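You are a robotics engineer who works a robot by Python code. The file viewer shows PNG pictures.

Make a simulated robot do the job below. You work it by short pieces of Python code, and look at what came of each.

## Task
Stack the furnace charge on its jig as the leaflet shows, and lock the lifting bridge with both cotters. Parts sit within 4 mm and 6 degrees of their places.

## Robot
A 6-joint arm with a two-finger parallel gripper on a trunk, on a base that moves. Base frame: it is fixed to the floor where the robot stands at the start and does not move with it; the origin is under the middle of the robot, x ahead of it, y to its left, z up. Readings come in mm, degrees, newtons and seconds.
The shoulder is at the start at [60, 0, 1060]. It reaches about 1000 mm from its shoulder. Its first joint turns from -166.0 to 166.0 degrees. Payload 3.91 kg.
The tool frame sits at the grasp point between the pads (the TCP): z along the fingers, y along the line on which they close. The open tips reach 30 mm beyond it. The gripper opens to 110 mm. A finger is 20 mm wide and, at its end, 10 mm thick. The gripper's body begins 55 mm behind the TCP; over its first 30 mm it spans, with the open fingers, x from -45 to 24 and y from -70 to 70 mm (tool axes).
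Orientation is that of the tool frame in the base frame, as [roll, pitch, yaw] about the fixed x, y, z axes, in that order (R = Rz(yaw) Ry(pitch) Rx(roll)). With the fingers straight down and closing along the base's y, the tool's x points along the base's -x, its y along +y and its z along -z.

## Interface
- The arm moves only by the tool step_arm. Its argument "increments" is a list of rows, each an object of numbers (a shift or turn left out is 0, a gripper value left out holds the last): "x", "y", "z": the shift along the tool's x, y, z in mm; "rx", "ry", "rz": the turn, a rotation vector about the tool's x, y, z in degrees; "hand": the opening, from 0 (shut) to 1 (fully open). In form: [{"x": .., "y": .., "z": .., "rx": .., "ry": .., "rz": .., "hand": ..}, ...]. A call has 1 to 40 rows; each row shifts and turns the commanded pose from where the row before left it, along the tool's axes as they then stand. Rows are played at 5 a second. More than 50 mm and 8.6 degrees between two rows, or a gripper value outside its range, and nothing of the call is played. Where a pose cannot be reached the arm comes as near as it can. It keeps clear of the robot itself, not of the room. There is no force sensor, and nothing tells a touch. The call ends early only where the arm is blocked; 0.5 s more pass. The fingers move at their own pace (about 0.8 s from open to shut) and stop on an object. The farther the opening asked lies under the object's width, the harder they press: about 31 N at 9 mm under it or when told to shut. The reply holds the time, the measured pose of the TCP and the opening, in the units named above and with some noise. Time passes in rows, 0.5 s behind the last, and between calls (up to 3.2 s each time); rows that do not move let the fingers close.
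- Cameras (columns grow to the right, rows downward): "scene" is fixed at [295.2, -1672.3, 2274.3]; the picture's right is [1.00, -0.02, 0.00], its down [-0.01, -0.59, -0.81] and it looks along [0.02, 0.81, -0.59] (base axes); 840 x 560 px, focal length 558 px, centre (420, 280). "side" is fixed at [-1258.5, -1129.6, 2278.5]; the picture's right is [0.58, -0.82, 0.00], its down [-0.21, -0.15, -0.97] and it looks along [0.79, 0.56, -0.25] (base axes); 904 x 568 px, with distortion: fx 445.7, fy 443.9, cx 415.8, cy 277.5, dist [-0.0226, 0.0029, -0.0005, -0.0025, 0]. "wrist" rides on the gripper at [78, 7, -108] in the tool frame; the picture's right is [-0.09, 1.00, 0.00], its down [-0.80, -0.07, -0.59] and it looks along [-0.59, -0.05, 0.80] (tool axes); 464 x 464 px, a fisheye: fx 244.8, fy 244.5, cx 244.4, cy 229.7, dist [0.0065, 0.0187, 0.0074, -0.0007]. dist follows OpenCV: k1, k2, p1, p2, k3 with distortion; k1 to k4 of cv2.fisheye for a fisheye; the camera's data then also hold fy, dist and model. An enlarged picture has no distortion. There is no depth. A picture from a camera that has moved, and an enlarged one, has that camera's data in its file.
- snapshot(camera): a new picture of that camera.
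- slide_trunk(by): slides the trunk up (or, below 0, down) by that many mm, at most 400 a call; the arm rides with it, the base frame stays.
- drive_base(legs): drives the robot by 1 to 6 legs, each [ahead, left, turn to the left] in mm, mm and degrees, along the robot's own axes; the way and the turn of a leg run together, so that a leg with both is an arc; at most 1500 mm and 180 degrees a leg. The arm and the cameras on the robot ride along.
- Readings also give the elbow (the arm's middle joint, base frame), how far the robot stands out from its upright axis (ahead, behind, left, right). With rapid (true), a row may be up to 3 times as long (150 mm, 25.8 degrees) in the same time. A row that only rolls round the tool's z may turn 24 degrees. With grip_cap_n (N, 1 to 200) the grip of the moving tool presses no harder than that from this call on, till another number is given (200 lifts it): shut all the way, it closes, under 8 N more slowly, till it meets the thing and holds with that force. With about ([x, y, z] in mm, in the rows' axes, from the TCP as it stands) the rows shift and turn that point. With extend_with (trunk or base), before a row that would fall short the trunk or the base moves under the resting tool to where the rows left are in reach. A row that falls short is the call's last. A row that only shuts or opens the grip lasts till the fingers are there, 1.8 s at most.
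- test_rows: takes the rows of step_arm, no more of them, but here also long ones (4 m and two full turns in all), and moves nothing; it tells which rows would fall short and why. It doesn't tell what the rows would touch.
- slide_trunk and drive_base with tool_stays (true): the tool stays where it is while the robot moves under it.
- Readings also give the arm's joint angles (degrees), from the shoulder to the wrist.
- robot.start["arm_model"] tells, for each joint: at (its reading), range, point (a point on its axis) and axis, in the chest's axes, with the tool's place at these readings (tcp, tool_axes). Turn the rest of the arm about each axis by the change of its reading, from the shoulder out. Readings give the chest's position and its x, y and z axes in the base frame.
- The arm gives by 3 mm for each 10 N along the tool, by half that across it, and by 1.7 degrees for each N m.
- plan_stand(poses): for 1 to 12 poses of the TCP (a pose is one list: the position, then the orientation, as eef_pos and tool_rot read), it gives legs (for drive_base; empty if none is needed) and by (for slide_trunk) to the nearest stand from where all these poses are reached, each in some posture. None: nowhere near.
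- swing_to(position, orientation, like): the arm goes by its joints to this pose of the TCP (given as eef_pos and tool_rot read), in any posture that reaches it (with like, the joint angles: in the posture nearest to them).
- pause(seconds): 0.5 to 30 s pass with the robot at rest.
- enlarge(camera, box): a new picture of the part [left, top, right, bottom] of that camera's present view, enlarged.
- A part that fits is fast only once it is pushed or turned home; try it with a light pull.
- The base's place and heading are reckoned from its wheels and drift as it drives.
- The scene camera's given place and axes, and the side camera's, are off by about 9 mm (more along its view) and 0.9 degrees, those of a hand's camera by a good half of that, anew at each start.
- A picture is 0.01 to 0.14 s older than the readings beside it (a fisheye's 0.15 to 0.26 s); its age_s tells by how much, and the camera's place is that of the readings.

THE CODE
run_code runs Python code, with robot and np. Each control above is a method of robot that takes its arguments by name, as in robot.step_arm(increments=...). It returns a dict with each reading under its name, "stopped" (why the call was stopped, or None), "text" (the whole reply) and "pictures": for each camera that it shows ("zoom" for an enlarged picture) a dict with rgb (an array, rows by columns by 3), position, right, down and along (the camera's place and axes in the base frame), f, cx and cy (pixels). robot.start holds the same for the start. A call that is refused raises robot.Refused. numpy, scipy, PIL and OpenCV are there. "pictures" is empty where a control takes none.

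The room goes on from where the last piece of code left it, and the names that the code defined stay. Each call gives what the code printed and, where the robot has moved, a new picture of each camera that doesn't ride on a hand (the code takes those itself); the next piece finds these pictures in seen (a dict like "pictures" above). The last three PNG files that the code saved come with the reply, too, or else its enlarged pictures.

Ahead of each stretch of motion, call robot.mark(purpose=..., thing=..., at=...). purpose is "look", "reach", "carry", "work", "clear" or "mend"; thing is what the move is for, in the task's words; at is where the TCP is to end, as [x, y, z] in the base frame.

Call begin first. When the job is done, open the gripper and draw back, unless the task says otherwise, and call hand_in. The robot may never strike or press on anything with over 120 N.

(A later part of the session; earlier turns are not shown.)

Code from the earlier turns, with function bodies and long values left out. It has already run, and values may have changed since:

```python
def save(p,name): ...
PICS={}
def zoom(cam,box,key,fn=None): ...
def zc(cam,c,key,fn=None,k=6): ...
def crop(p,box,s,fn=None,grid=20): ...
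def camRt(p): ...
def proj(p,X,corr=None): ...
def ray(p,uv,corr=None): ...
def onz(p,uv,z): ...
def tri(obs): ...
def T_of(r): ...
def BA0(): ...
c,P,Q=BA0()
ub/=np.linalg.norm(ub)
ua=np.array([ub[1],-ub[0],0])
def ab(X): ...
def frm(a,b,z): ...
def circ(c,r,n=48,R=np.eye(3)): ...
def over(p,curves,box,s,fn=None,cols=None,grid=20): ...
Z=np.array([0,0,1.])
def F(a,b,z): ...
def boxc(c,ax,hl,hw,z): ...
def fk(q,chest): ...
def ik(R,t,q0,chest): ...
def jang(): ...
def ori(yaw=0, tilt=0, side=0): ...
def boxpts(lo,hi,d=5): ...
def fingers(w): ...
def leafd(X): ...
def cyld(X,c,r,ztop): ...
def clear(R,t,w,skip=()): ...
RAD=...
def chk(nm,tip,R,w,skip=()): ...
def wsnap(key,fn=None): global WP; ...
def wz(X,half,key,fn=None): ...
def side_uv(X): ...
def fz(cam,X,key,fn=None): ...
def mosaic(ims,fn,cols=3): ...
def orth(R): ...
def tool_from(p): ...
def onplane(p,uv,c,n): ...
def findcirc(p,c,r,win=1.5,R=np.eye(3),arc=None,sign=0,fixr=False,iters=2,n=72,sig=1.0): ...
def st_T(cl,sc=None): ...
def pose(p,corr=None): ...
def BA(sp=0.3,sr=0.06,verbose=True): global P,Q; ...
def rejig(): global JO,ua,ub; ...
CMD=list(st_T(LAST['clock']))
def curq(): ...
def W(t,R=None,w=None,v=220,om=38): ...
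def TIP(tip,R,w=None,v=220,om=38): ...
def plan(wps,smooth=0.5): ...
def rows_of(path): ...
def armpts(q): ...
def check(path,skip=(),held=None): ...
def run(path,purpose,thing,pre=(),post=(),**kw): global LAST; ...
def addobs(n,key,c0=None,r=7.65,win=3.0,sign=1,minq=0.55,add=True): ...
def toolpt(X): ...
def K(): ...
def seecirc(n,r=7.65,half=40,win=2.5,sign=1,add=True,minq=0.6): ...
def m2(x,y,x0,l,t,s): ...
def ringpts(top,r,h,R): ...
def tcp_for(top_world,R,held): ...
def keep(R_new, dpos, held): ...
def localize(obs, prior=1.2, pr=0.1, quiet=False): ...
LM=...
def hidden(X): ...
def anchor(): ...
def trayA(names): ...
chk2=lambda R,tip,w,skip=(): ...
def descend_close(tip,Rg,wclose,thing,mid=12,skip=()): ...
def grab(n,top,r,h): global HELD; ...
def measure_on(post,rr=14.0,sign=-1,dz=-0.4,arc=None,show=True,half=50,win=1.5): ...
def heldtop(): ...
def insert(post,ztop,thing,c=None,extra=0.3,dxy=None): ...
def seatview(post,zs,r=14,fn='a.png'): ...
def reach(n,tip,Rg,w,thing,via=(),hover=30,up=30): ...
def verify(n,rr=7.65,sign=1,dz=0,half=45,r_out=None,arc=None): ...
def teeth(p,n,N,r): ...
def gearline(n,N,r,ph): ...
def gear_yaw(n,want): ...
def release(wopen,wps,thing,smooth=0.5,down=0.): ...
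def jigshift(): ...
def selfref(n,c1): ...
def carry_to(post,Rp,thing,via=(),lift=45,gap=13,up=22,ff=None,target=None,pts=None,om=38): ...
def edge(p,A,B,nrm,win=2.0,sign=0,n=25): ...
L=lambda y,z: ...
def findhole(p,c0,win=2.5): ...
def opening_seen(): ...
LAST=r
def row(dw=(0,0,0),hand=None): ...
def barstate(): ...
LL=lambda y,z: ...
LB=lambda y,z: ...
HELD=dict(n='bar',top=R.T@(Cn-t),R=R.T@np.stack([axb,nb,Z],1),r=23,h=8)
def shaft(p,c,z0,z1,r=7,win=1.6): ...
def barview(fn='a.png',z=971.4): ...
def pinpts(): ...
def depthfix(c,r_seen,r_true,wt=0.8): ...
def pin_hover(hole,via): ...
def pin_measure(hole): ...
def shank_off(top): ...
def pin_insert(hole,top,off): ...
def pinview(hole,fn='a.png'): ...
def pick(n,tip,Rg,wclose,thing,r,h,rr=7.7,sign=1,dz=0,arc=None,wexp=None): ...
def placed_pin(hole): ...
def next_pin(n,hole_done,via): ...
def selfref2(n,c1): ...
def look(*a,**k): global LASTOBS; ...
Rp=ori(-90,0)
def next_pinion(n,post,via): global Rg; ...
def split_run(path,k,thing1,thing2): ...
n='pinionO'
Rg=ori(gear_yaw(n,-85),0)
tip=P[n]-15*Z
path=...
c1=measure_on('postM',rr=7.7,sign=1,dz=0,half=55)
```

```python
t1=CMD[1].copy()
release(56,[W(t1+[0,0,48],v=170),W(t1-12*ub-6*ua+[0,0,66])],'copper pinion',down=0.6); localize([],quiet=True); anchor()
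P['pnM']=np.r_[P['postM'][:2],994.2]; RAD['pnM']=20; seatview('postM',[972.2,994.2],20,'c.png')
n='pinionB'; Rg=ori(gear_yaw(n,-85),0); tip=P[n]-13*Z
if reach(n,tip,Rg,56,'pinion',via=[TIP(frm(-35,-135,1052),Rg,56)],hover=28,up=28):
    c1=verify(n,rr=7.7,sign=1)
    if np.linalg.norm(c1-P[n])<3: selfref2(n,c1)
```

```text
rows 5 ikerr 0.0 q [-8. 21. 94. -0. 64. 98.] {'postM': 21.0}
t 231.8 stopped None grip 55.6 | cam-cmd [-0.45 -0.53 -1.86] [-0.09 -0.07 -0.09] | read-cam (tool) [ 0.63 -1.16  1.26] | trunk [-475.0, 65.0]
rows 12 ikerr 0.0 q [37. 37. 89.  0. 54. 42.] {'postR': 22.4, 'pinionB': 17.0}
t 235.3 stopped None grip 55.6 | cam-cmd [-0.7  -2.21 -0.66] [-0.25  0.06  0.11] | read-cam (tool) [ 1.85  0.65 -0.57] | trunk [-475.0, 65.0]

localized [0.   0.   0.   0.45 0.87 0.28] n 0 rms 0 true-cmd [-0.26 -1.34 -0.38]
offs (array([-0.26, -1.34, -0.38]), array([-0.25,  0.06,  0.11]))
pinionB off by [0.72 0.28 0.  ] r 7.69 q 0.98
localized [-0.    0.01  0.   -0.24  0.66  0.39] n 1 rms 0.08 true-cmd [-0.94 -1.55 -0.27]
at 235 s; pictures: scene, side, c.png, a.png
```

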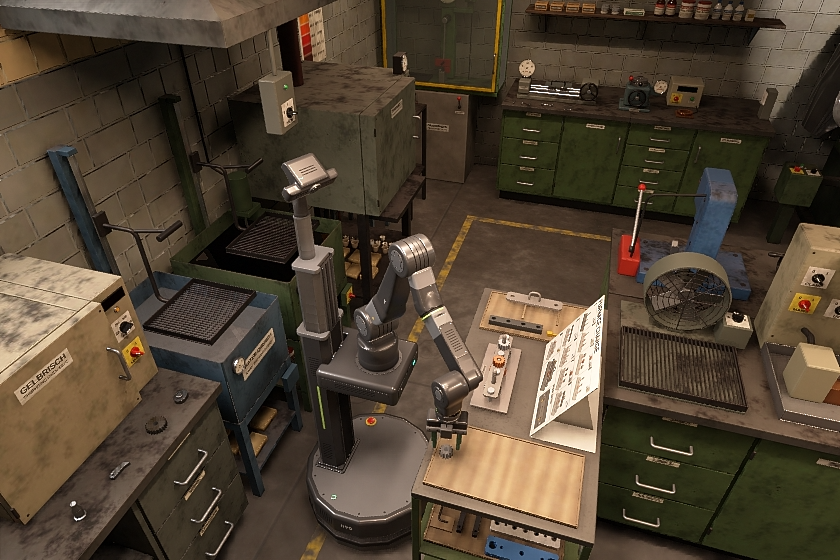

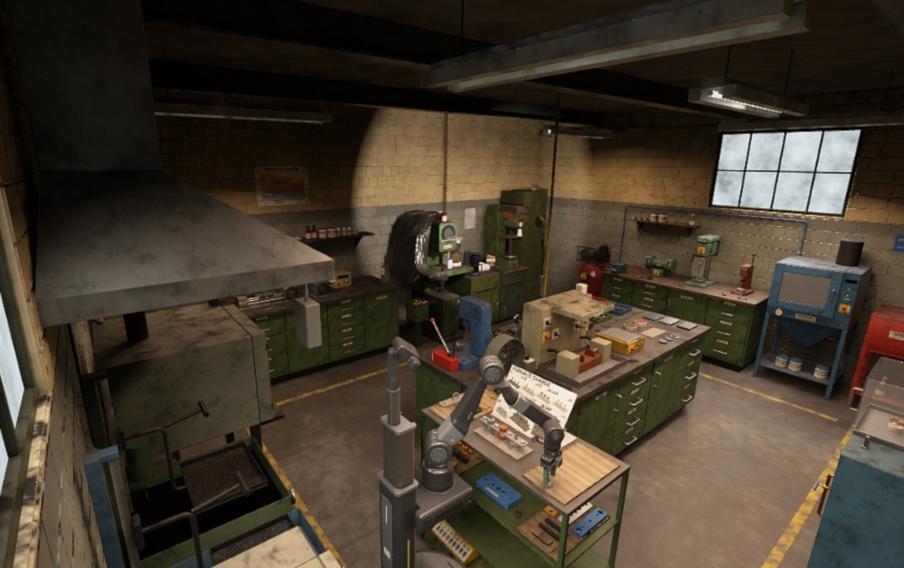

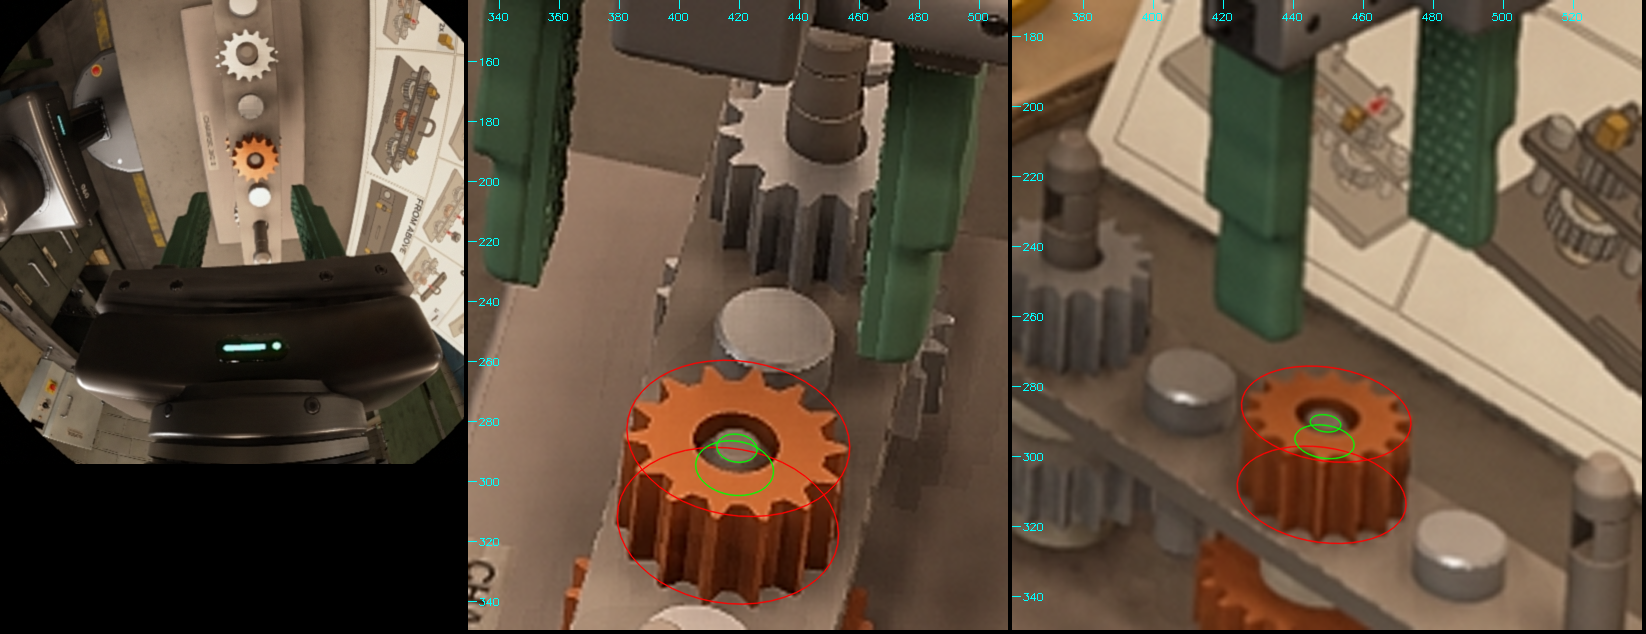

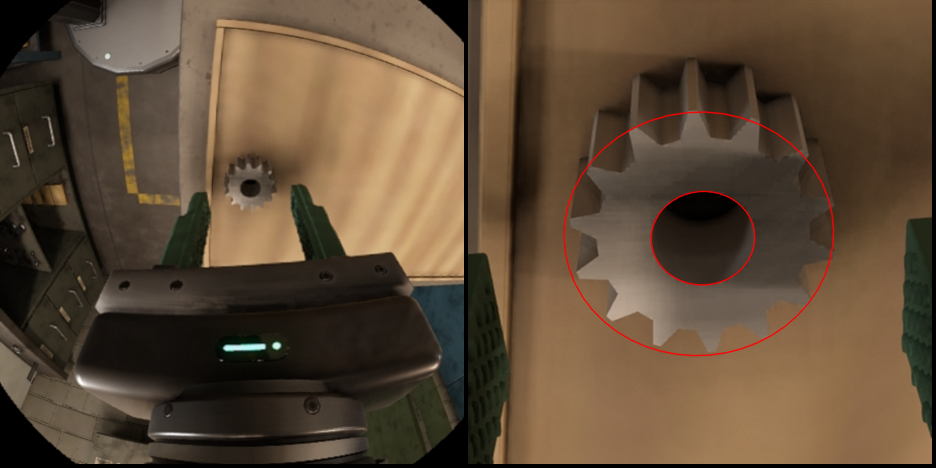

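```python
tip=P[n]-13*Z
if pick(n,tip,Rg,29,'pinion',20,22.0,rr=7.7,sign=1,wexp=37.6):
    path=carry_to('postR',Rp,'pinion',via=[frm(-40,-205,1052)],lift=45,gap=12,up=18,ff=np.array([0,-0.3,1.]))
    for R_,t_,w_ in path: print(np.round(ab(R_@HELD['top']+t_),1), round((R_@HELD['top']+t_)[2]-22,1))
```

```text
rows 4 ikerr 0.0 q [37. 39. 90.  0. 50. 42.] {'floor': 8.0}
t 237.0 stopped None grip 37.4 | cam-cmd [1.29 1.11 2.07] [-0.2   0.08  0.05] | read-cam (tool) [-0.32 -0.26 -2.03] | trunk [-475.0, 65.0]

localized [ 0.    0.    0.   -0.15 -0.14  1.01] n 0 rms 0 true-cmd [1.14 0.98 3.08]
offs (array([1.14, 0.98, 3.08]), array([-0.2 ,  0.08,  0.05]))
pinionB off by [ 0.24 -0.47  0.  ] r 7.77 q 0.97
held [-0.91 -0.64 19.16]
rows 13 ikerr 0.0 q [ 2. 23. 91. -0. 66. 88.] {'floor': 16.2, 'h_postR': 18.3}
[ -82.7 -344.9  940.1] 918.1
[ -82.6 -344.7  954.2] 932.2
[ -79.9 -335.7  975.2] 953.2
[ -73.1 -313.5  995.2] 973.2
[ -62.9 -280.1 1013.3] 991.3
[ -52.3 -245.3 1031.2] 1009.2
[ -41.2 -209.9 1046.7] 1024.7
[ -29.4 -173.4 1058.5] 1036.5
[ -16.9 -136.  1067.3] 1045.3
[  -6.5 -105.1 1071.8] 1049.8
[  -1.   -88.4 1069.1] 1047.1
[   0.1  -85.3 1063.2] 1041.2
[   0.1  -85.3 1060.5] 1038.5
at 237 s; pictures: scene, side, b.png
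```

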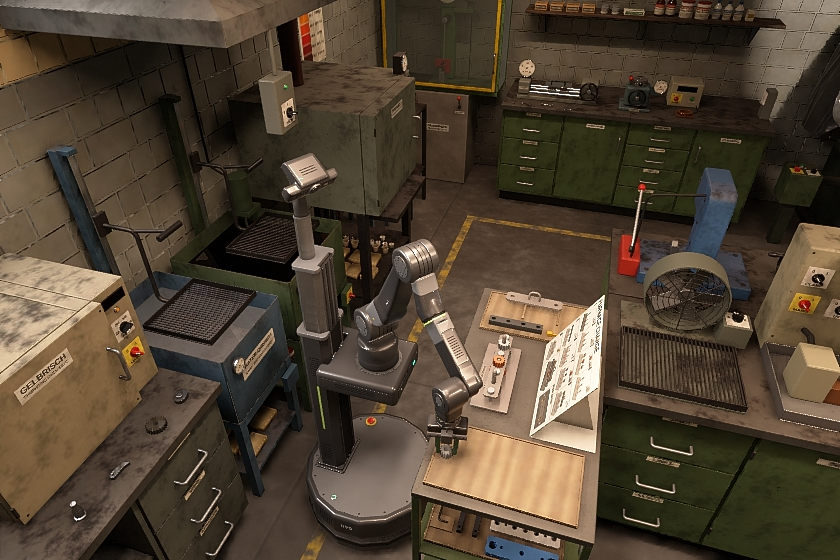

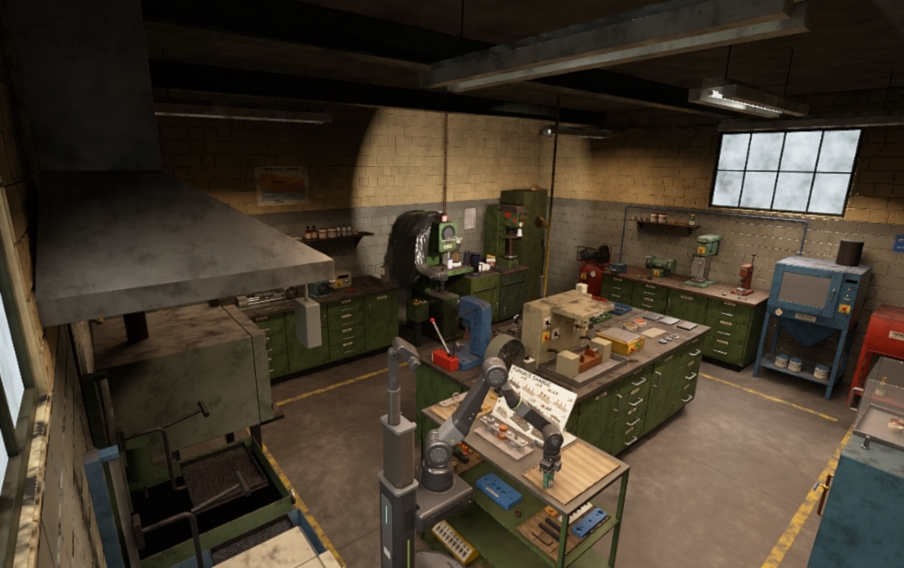

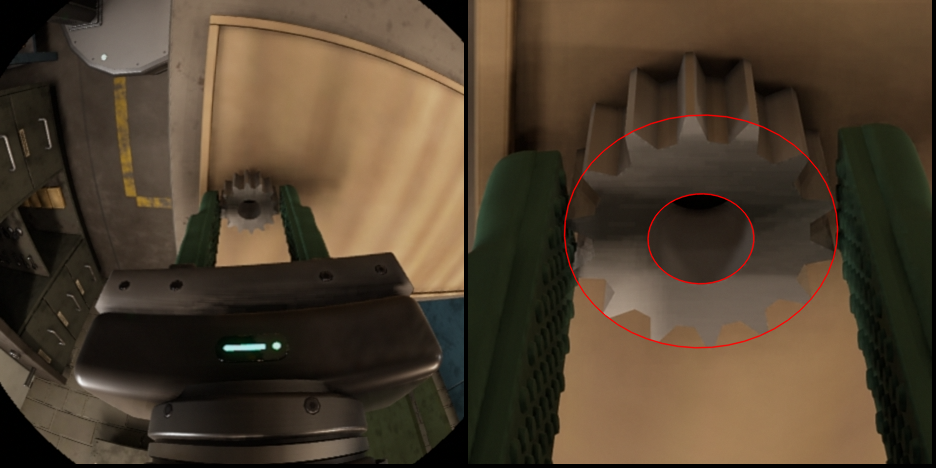

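```python
run(path,'carry','pinion'); LM['postM']=(4.15,-1); look(['postL','postM','pinj3','pinj5']); anchor(); c1=measure_on('postR',rr=7.7,sign=1,dz=0,half=55)
```

```text
t 240.5 stopped None grip 37.6 | cam-cmd [ 0.54  0.8  -2.18] [-0.13  0.18 -0.03] | read-cam (tool) [-0.25 -0.66 -0.65] | trunk [-475.0, 65.0]
  postM [-0.67 -1.44] 4.21 0.87 ;  pinj3 [-0.89 -2.04] 9.96 1.0 ;  pinj5 [-0.42 -2.19] 9.96 1.0 ;
localized [ 0.06 -0.02 -0.07  0.29  1.89  0.42] n 3 rms 1.7 true-cmd [ 0.83  2.69 -1.77]
held moved in grip [ 0.56 -0.18  0.  ] r 7.71 q 1.0 tilt [0.1  0.05]
need [ -1.33  -2.18 -33.24]
at 241 s; pictures: scene, side, a.png
```

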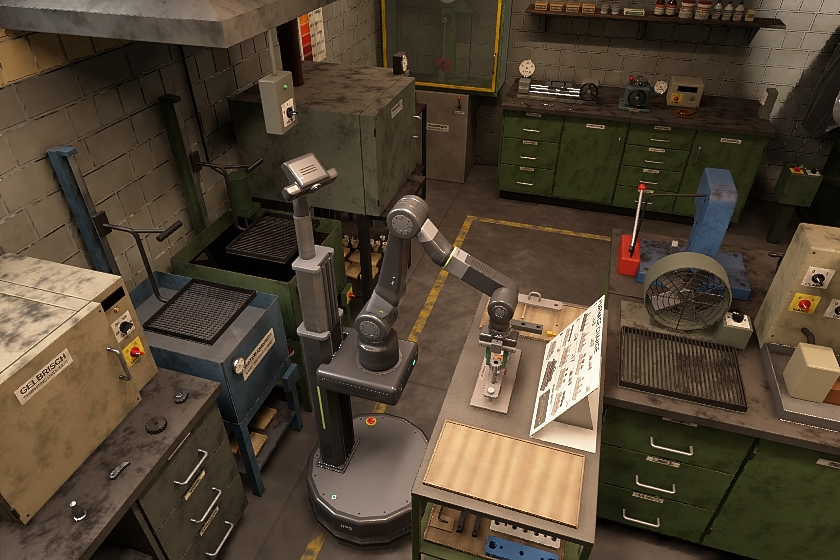

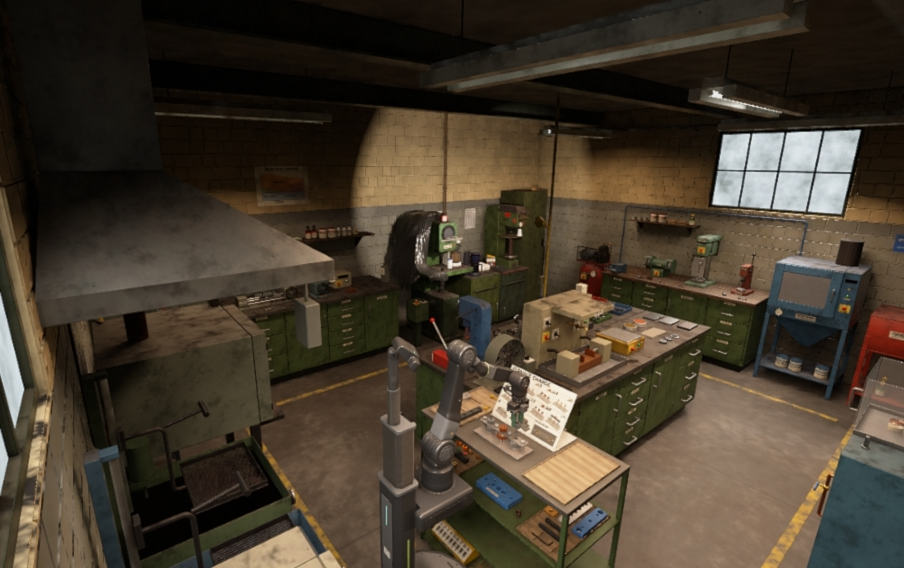

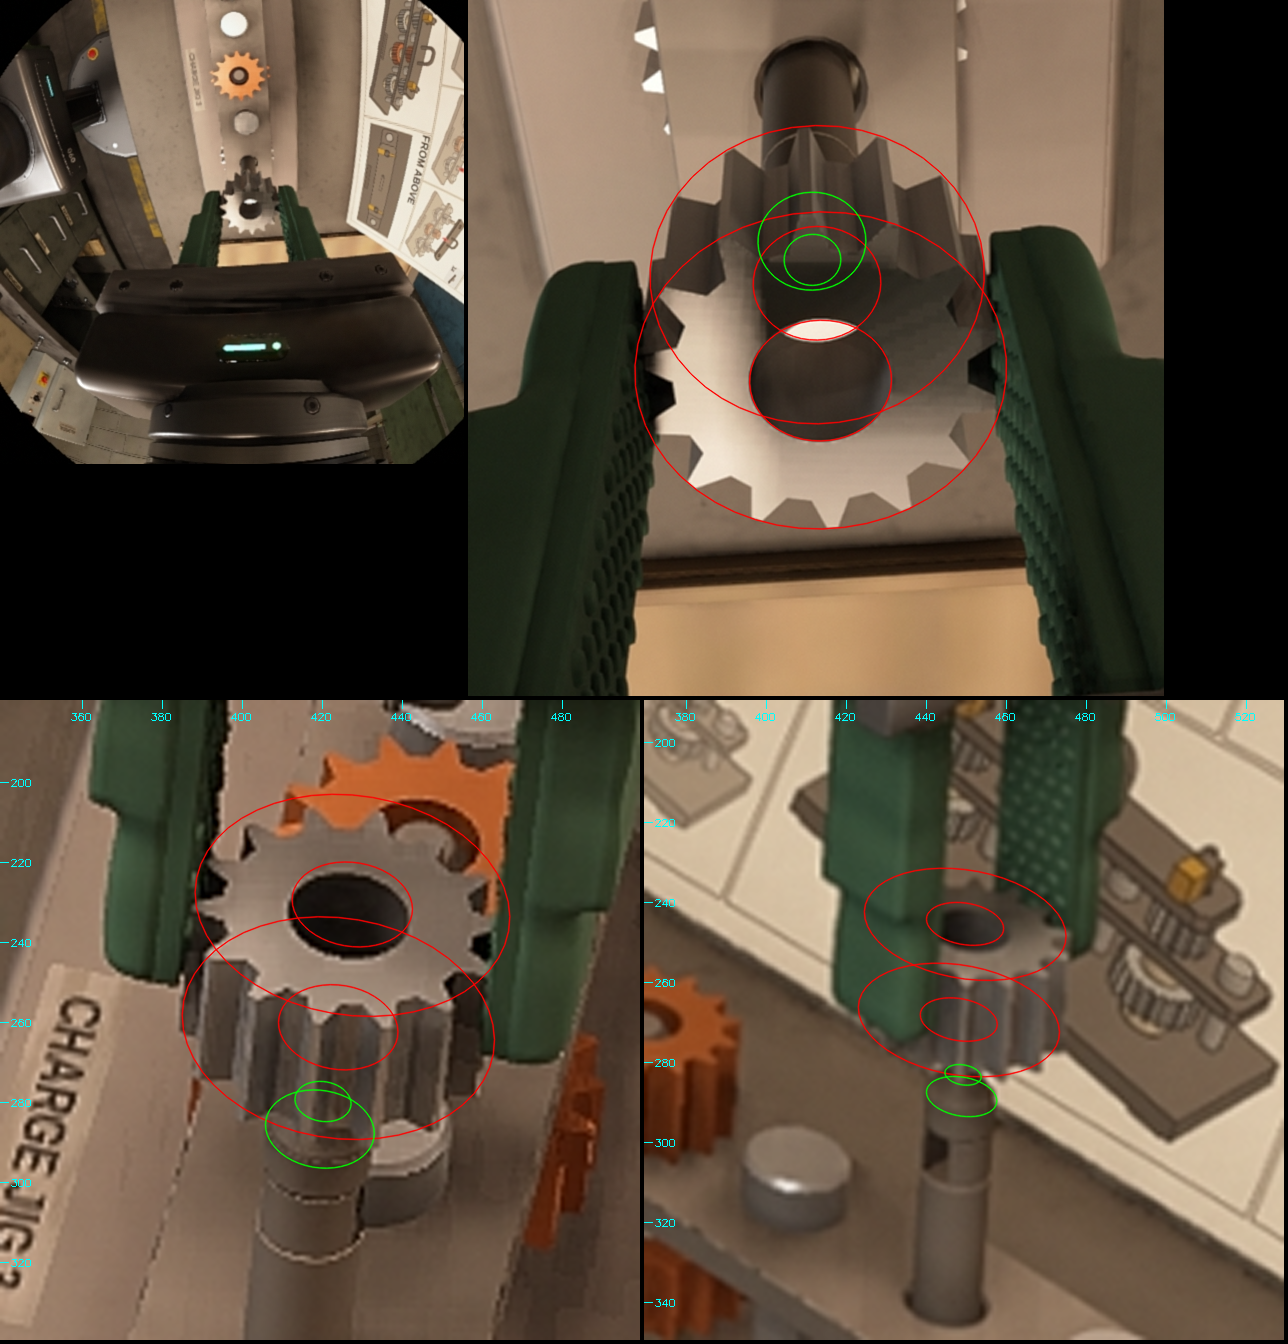

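```python
HELD['top']=toolpt(c1)
insert('postR',994.2,'pinion',c1-0.5*Z,extra=1.0,dxy=[-0.9,-1.2]); look(['postR','postM','pinj5']); anchor(); print(heldtop()); seatview('postR',[972.2,994.2],20)
```

```text
shift [-0.9 -1.2  0. ] gap 10.7 dz -65.0
rows 8 ikerr 0.0 q [ 2. 28. 96. -0. 55. 88.] {'postR': 11.5, 'pinj5': 24.9}
t 242.3 stopped None grip 37.6 | cam-cmd [-1.18 -1.08 -0.34] [-0.05  0.1  -0.15] | read-cam (tool) [-1.24  0.2  -0.89] | trunk [-475.0, 65.0]
  postR [0.24 2.09] 3.49 0.8 ;  postM [-0.58 -0.42] 4.15 0.74 REJ;  pinj5 [-0.12 -0.6 ] 10.04 0.63 REJ;
localized [ 0.   -0.   -0.   -0.1  -2.07  1.29] n 1 rms 0.1 true-cmd [-1.28 -3.15  0.95]
[ 560.44 -447.38  994.65]
at 242 s; pictures: scene, side, a.png
```

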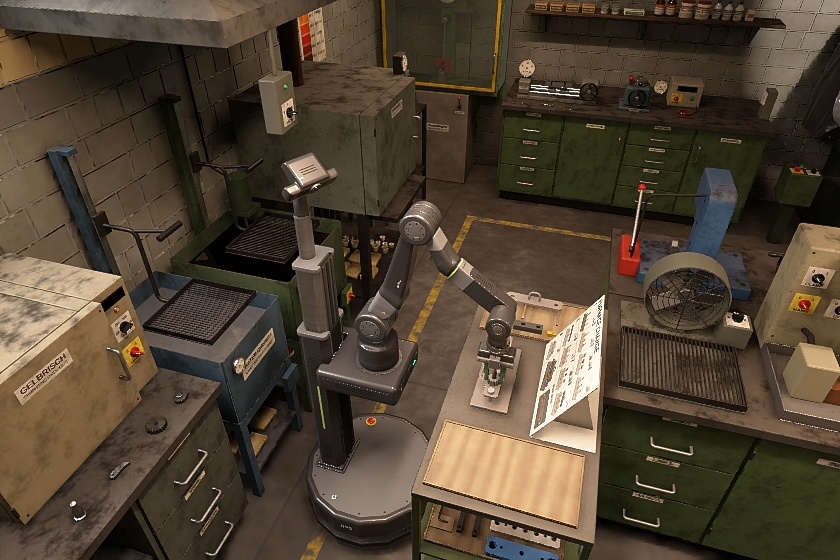

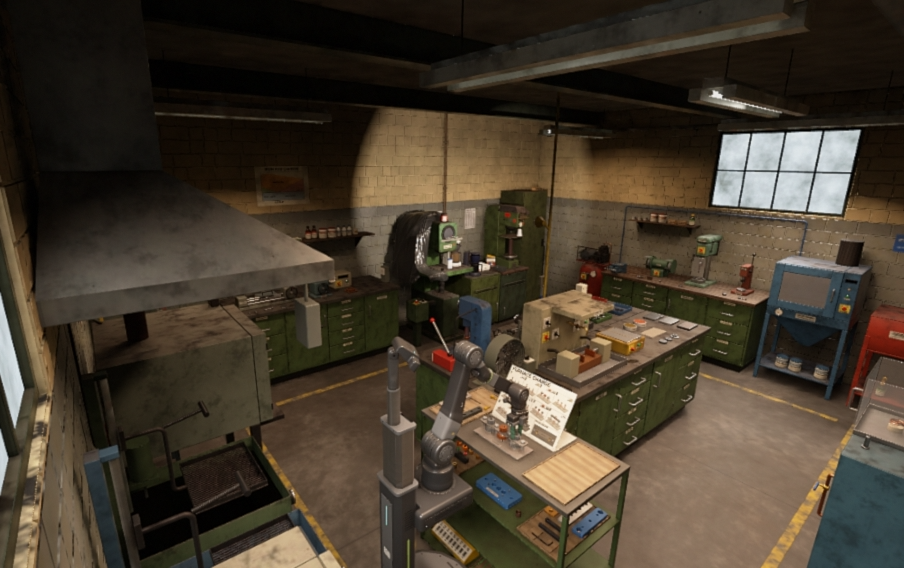

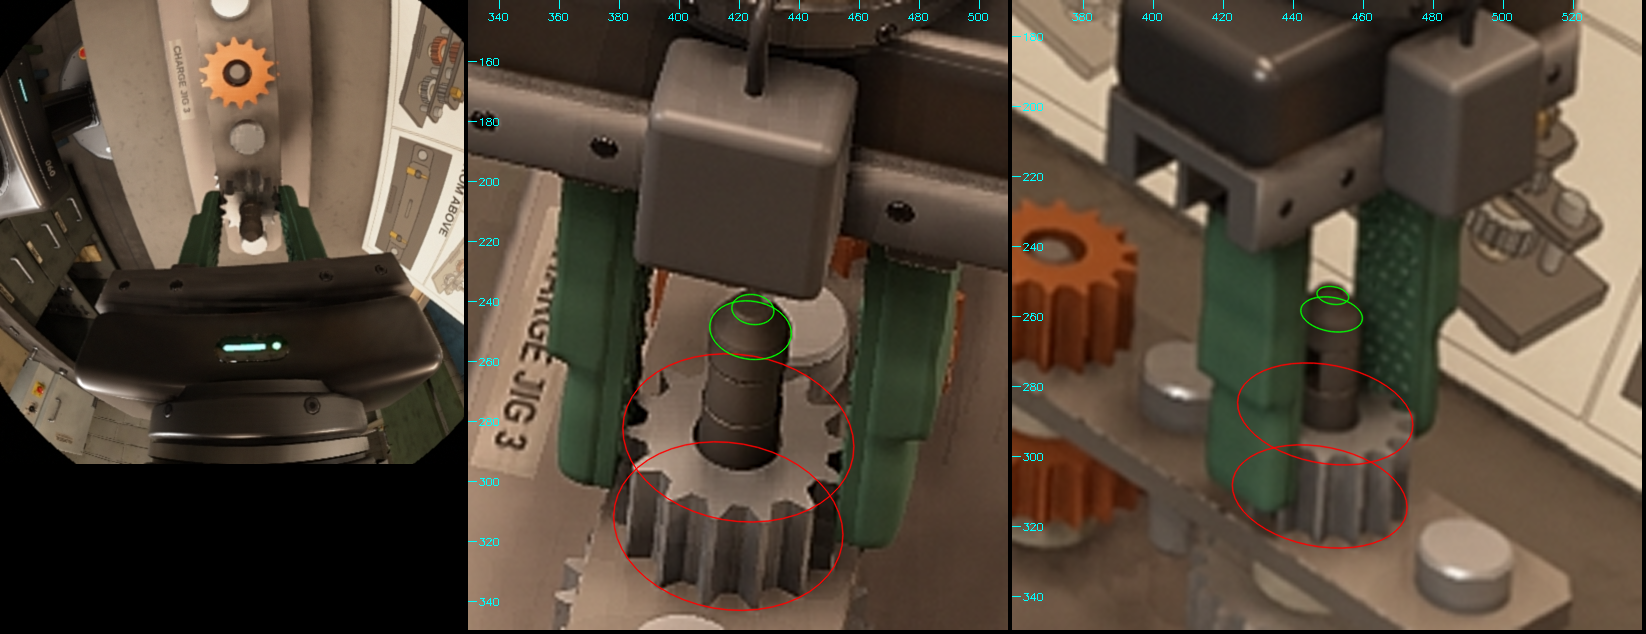

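```python
for m in ['b1','b2','bridgeH']: print(m,P[m],ab(P[m]))
cb=(P['b1']+P['b2'])/2
a=fz('scene',cb,K()+'_scbr'); b=fz('side',cb,K()+'_sdbr')
print(a['rgb'].shape,b['rgb'].shape)
cs=[circ(P['b1'],7.9),circ(P['b2'],7.9)]
mosaic([over(a,cs,(220,160,620,380),3),over(b,cs,(300,180,620,380),3)],'a.png',1)
p1=wz(np.array([430,110.]),55,'leaf_w1'); p2=wz(np.array([425,205.]),60,'leaf_w2')
mosaic([p1,p2],'b.png')
```

```text
b1 [703.44  50.61 928.71] [-22.77 430.33 928.71]
b2 [862.67  -9.03 928.73] [147.16 424.39 928.73]
bridgeH [783.06  20.79 970.72] [ 62.19 427.36 970.72]
(560, 840, 3) (571, 904, 3)
at 242 s; pictures: a.png, b.png
```

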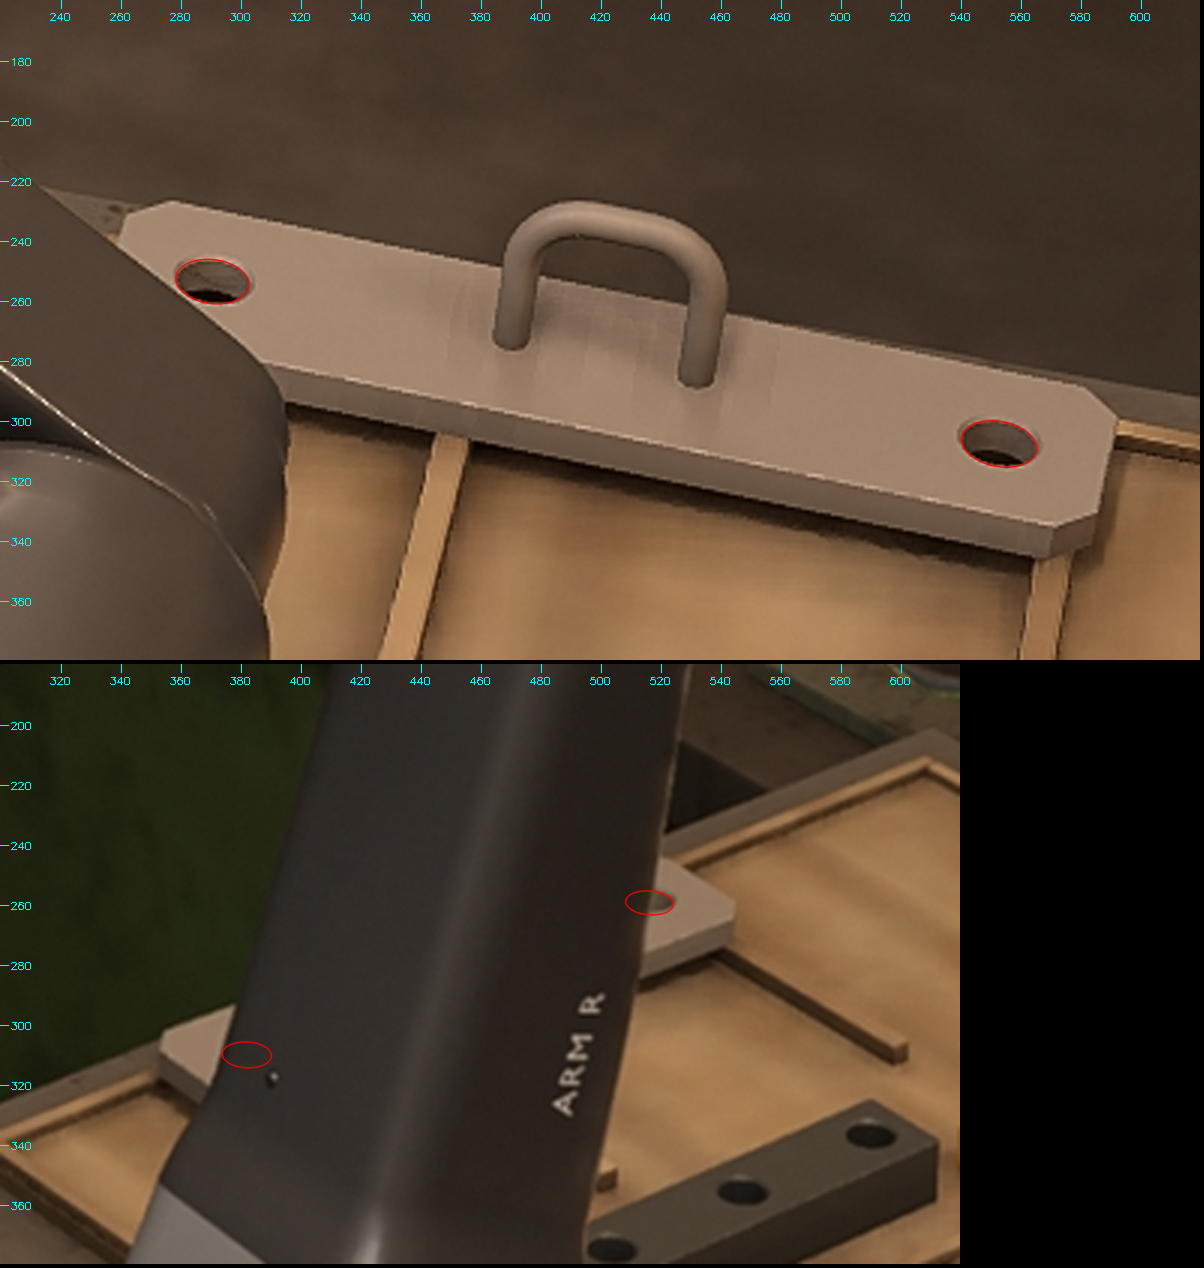

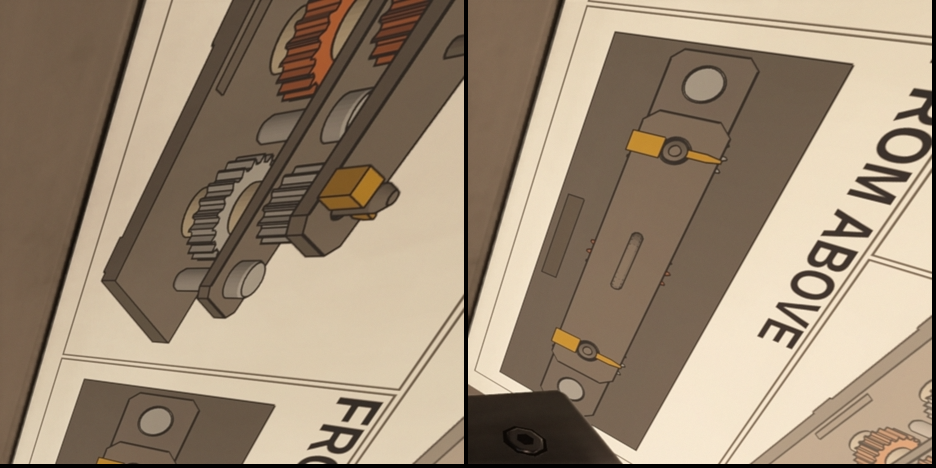

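```python
a=PICS[K()+'_scbr']
for m in ['b1','b2']:
    c_,r_,q_,_=findcirc(a,P[m],7.9,win=1.2,sign=1,iters=3); print(m,c_-P[m],r_,q_)
    c_,r_,q_,_=findcirc(a,P[m]+0.8*Z,8.8,win=0.6,sign=0,iters=3); print(m,c_-P[m],r_,q_)
ax=P['b2']-P['b1']; ax[2]=0; ax/=np.linalg.norm(ax); ay=np.array([-ax[1],ax[0],0]); cb=(P['b1']+P['b2'])/2+0.8*Z
print('far edge',np.median(edge(a,cb-70*ax+25*ay,cb+80*ax+25*ay,ay,3)),'near top',np.median(edge(a,cb-50*ax-25*ay,cb+80*ax-25*ay,ay,2.5)))
over(a,[boxc(cb,ax,107,25,cb[2]),boxc(cb,ax,107,25,cb[2]-10),circ(cb+20*ax,4),circ(cb-20*ax,4),[cb-24*ax+42*Z,cb+24*ax+42*Z]],(220,160,620,380),4,'a.png')
yb=np.degrees(np.arctan2(ax@ub,ax@ua)); print('yaw',yb)
```

```text
b1 [ 0.31 -0.17  0.  ] 7.790004804742135 0.5588235294117647
b1 [ 0.37 -0.64  0.8 ] 8.18109126016634 0.6136363636363636
b2 [-0.01  0.17  0.  ] 7.724094162464543 0.582089552238806
b2 [-0.05 -0.44  0.8 ] 8.122393330628071 0.6122448979591837
far edge -0.2999999999999998 near top -0.5
yaw -2.0014145085474215
at 242 s; pictures: a.png
```

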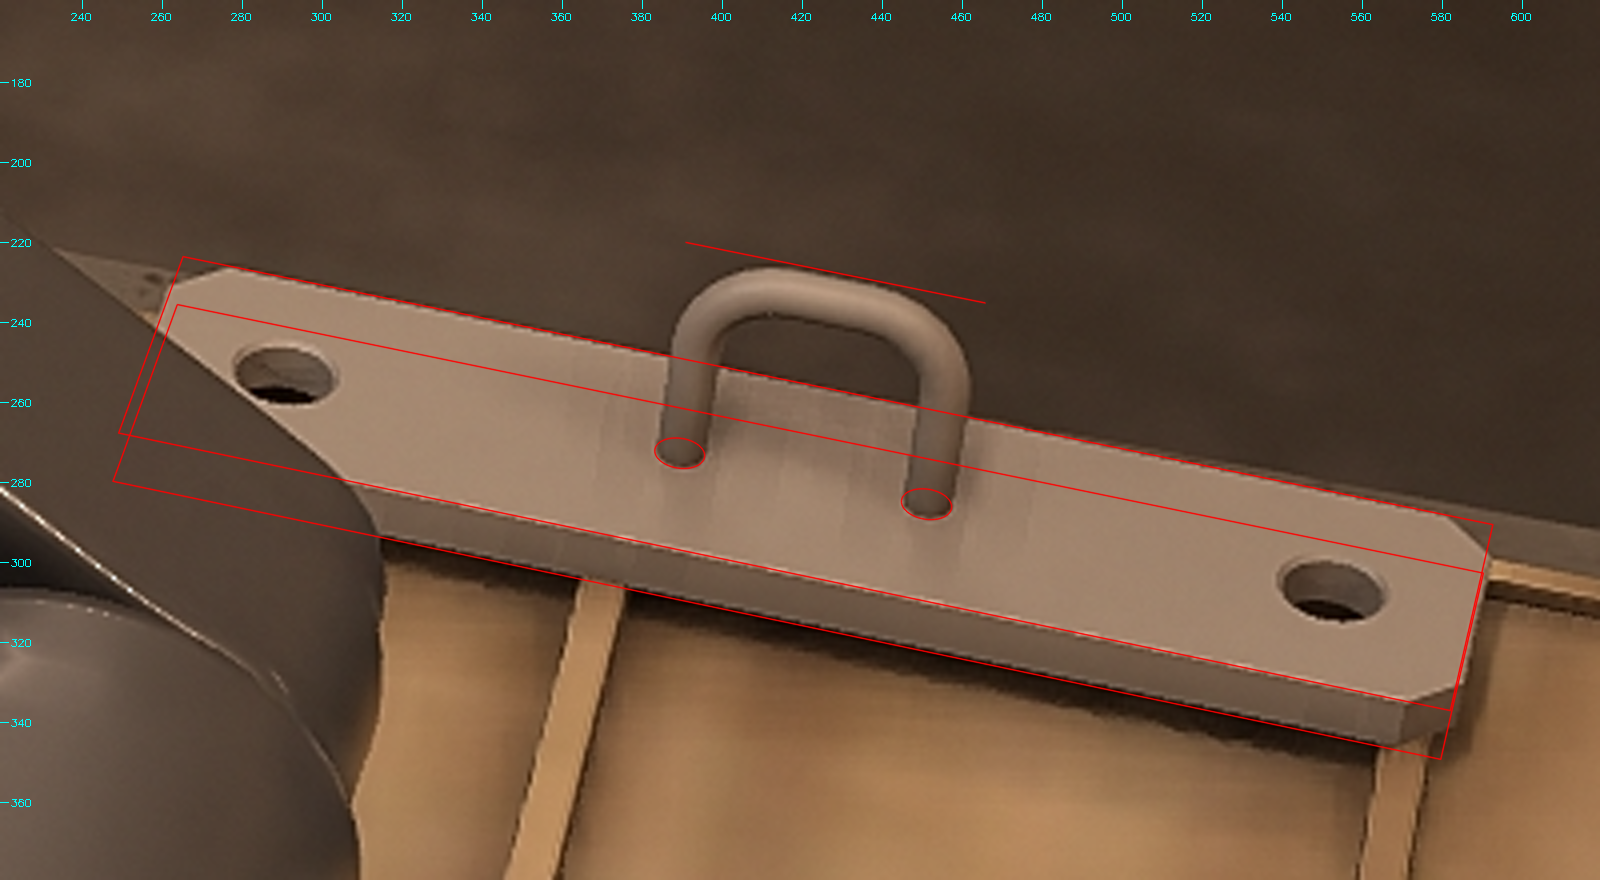

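```python
t1=CMD[1].copy()
release(56,[W(t1+[0,0,52],v=170),W(t1+12*ub+[0,0,68])],'pinion',down=0.4); localize([],quiet=True); anchor()
P['pnR']=np.r_[P['postR'][:2],994.2]; RAD['pnR']=20; seatview('postR',[972.2,994.2],20,'c.png')
BT2=cb[2]; Rg=ori(yb,0); tip=np.r_[cb[:2],BT2-8.5]
ok=reach('bridge',tip,Rg,68,'lifting bridge',via=[TIP(frm(22,130,1060),ori(-50,0),68),TIP(frm(55,370,1030),ori(yb-6,0),68)],hover=24,up=45)
LM['b1']=(7.9,1); look(['b1']); anchor()
R,t=st_T(LAST['clock']); tp=t+30*R[:,2]; print('tip vs bridge centre',(tp-cb)@ax,(tp-cb)@ay,tp[2]-BT2)
p=wz(cb-35*ax,110,K()+'_t'); a=fz('scene',cb,K()+'_sc'); h=LAST['grip_width']/2
tipl=[[R@np.array([x,s*y,30])+t for x,y in[(10,h),(-10,h),(-10,h+10),(10,h+10),(10,h)]] for s in(1,-1)]
cs=[boxc(cb,ax,106,25,cb[2]),circ(P['b1'],7.9),circ(P['b2'],7.9),circ(cb+20*ax,4),circ(cb-20*ax,4)]+tipl
mosaic([WP,over(p,cs,(0,0,464,464),1.5,grid=0),over(a,cs,(240,160,620,380),2)],'a.png')
```

```text
rows 5 ikerr 0.0 q [ 1. 22. 92. -0. 66. 89.] {'postR': 21.0}
t 244.5 stopped None grip 55.5 | cam-cmd [-0.23  1.45  0.38] [-0.12  0.07 -0.12] | read-cam (tool) [ 0.32 -0.63  0.48] | trunk [-475.0, 65.0]
rows 18 ikerr 0.0 q [-48.  55.  55.  -0.  70.  49.] {}
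t 249.2 stopped None grip 67.6 | cam-cmd [ 0.9  -1.24 -3.43] [-0.04  0.02 -0.25] | read-cam (tool) [-1.44  1.99 -0.91] | trunk [-475.0, 65.0]
  b1 [-0.44  1.85] 8.38 0.71 REJ;
localized [0.   0.   0.   1.02 0.67 0.45] n 0 rms 0 true-cmd [ 1.92 -0.56 -2.98]
tip vs bridge centre 1.9936305141537076 0.12196408601887238 12.524922710936494
at 249 s; pictures: scene, side, c.png, a.png
```

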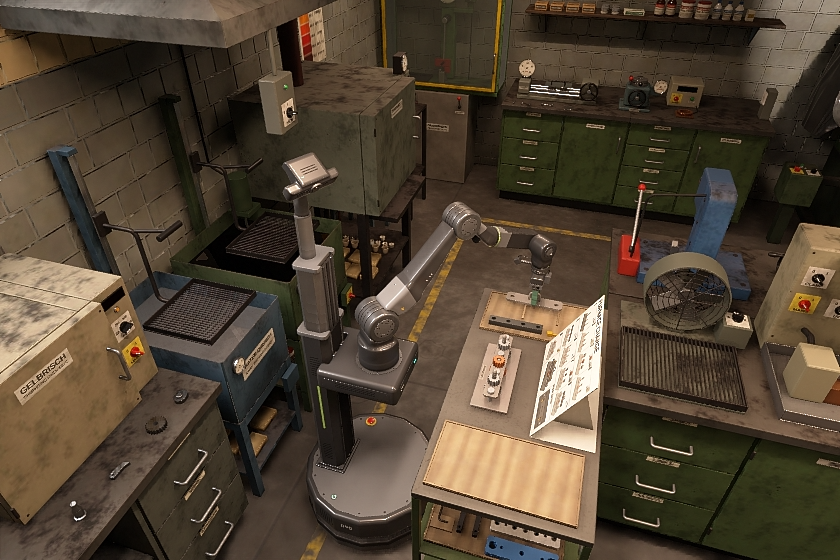

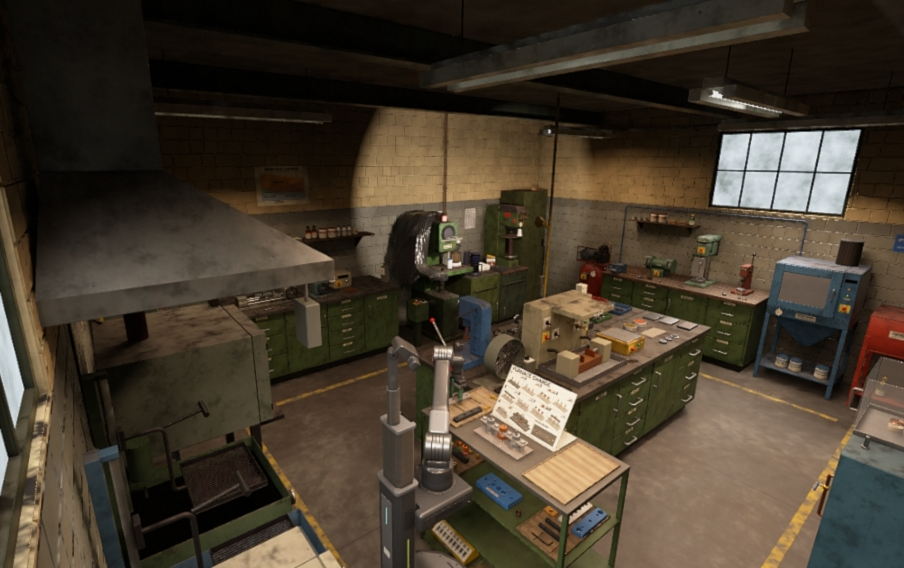

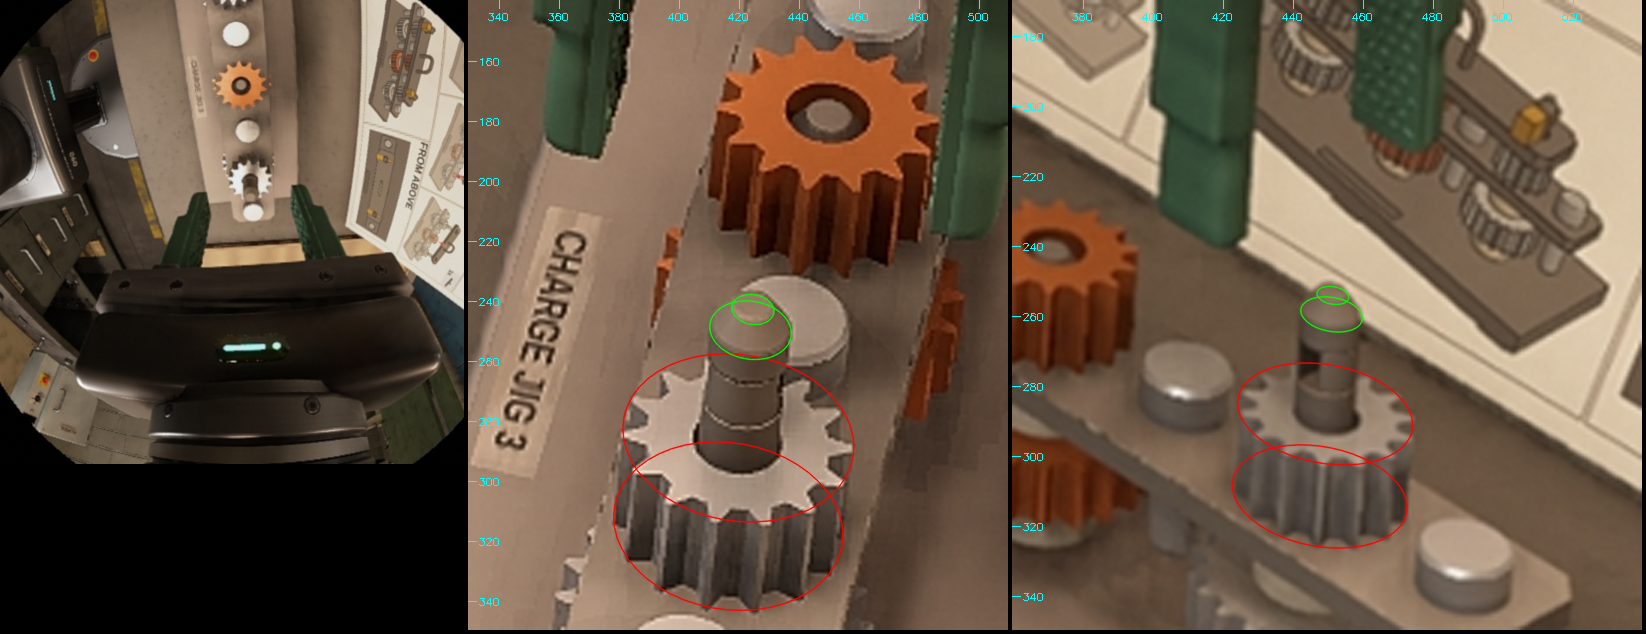

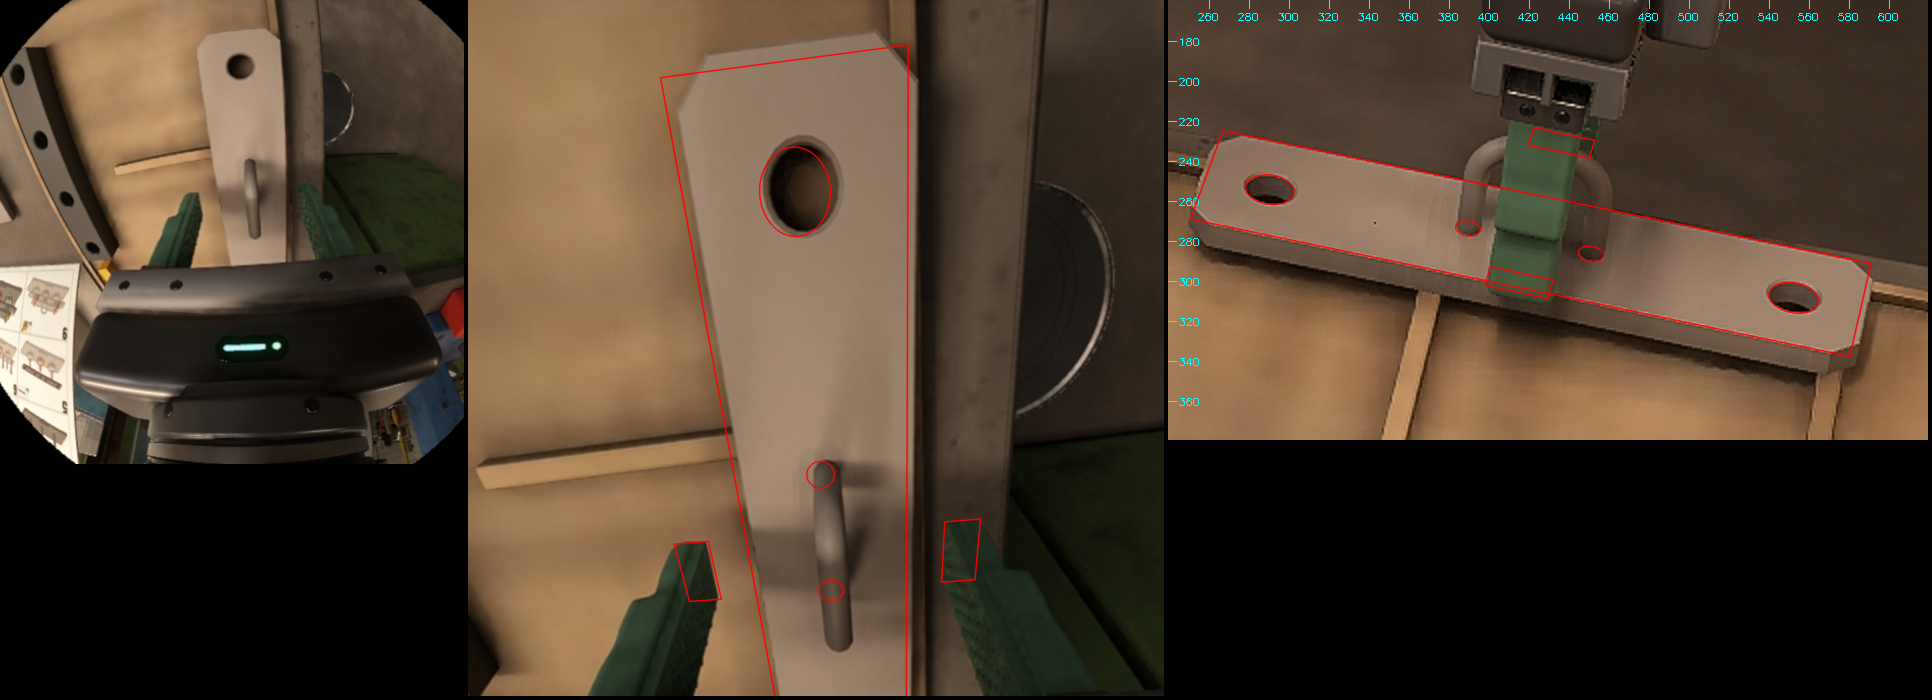

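```python
p=PICS[K()+'_b1']; c_,r_,q_,_=findcirc(p,P['b1']+[-0.44,1.85,0.8],8.8,win=0.7,sign=1,iters=3); print(c_-P['b1'],r_,q_)
localize([(P['b1']+0.8*Z,K()+'_b1',tuple(proj(p,c_)))]); CMD[1]=st_T(LAST['clock'])[1]
R,t=st_T(LAST['clock']); tp=t+30*R[:,2]; print('tip vs bridge centre',(tp-cb)@ax,(tp-cb)@ay,tp[2]-BT2)
descend_close(tip,Rg,41,'lifting bridge',mid=10,skip=['bridgeH'])
localize([]); anchor()
p=wz(P['b1'],40,K()+'_b1'); c_,r_,q_=findhole(p,P['b1']); print('b1',c_-P['b1'],r_,q_)
c2_,r2_,q2_,_=findcirc(p,c_+0.8*Z,8.8,win=0.6,sign=1,iters=3); print(c2_-P['b1'],r2_,q2_)
R,t=st_T(LAST['clock']); tp=t+30*R[:,2]; print('tip vs bridge centre',(tp-cb)@ax,(tp-cb)@ay,tp[2]-BT2)
p2=wz(cb-35*ax,120,K()+'_t'); a=fz('scene',cb,K()+'_sc'); h=LAST['grip_width']/2
tipl=[[R@np.array([x,s*y,30])+t for x,y in[(10,h),(-10,h),(-10,h+10),(10,h+10),(10,h)]] for s in(1,-1)]
cs=[boxc(cb,ax,106,25,cb[2]),circ(P['b1'],7.9),circ(P['b2'],7.9),circ(cb+20*ax,4),circ(cb-20*ax,4)]+tipl
mosaic([over(p,[circ(c_,r_),circ(c2_,r2_)],(0,0,464,464),1,grid=0),over(p2,cs,(0,0,464,464),1.5,grid=0),over(a,cs,(240,160,620,380),2)],'a.png')
```

```text
[-0.43  1.84  0.8 ] 8.378861590472637 0.704225352112676
localized [-0.01 -0.    0.02  1.46 -1.11  0.45] n 1 rms 0.13 true-cmd [ 2.36 -2.34 -2.98]
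tip vs bridge centre 3.03343196596887 -1.395170777679448 12.52084996233748
rows 4 ikerr 0.0 q [-48.  57.  56.  -0.  68.  49.] {'floor': 8.0}
t 250.9 stopped None grip 49.8 | cam-cmd [-2.33  1.37 -0.61] [-0.02 -0.   -0.18] | read-cam (tool) [-1.29  1.6  -0.69] | trunk [-475.0, 65.0]
localized [0.   0.   0.   0.89 0.52 0.35] n 0 rms 0 true-cmd [-1.44  1.89 -0.27]
b1 [-0.88  1.46  0.  ] 7.824517486352413 0.8703703703703703
[-0.8   1.51  0.8 ] 8.855631313513342 1.0
tip vs bridge centre -2.0108048870644573 1.2524476778984082 -8.768472771644156
at 251 s; pictures: scene, side, a.png
```

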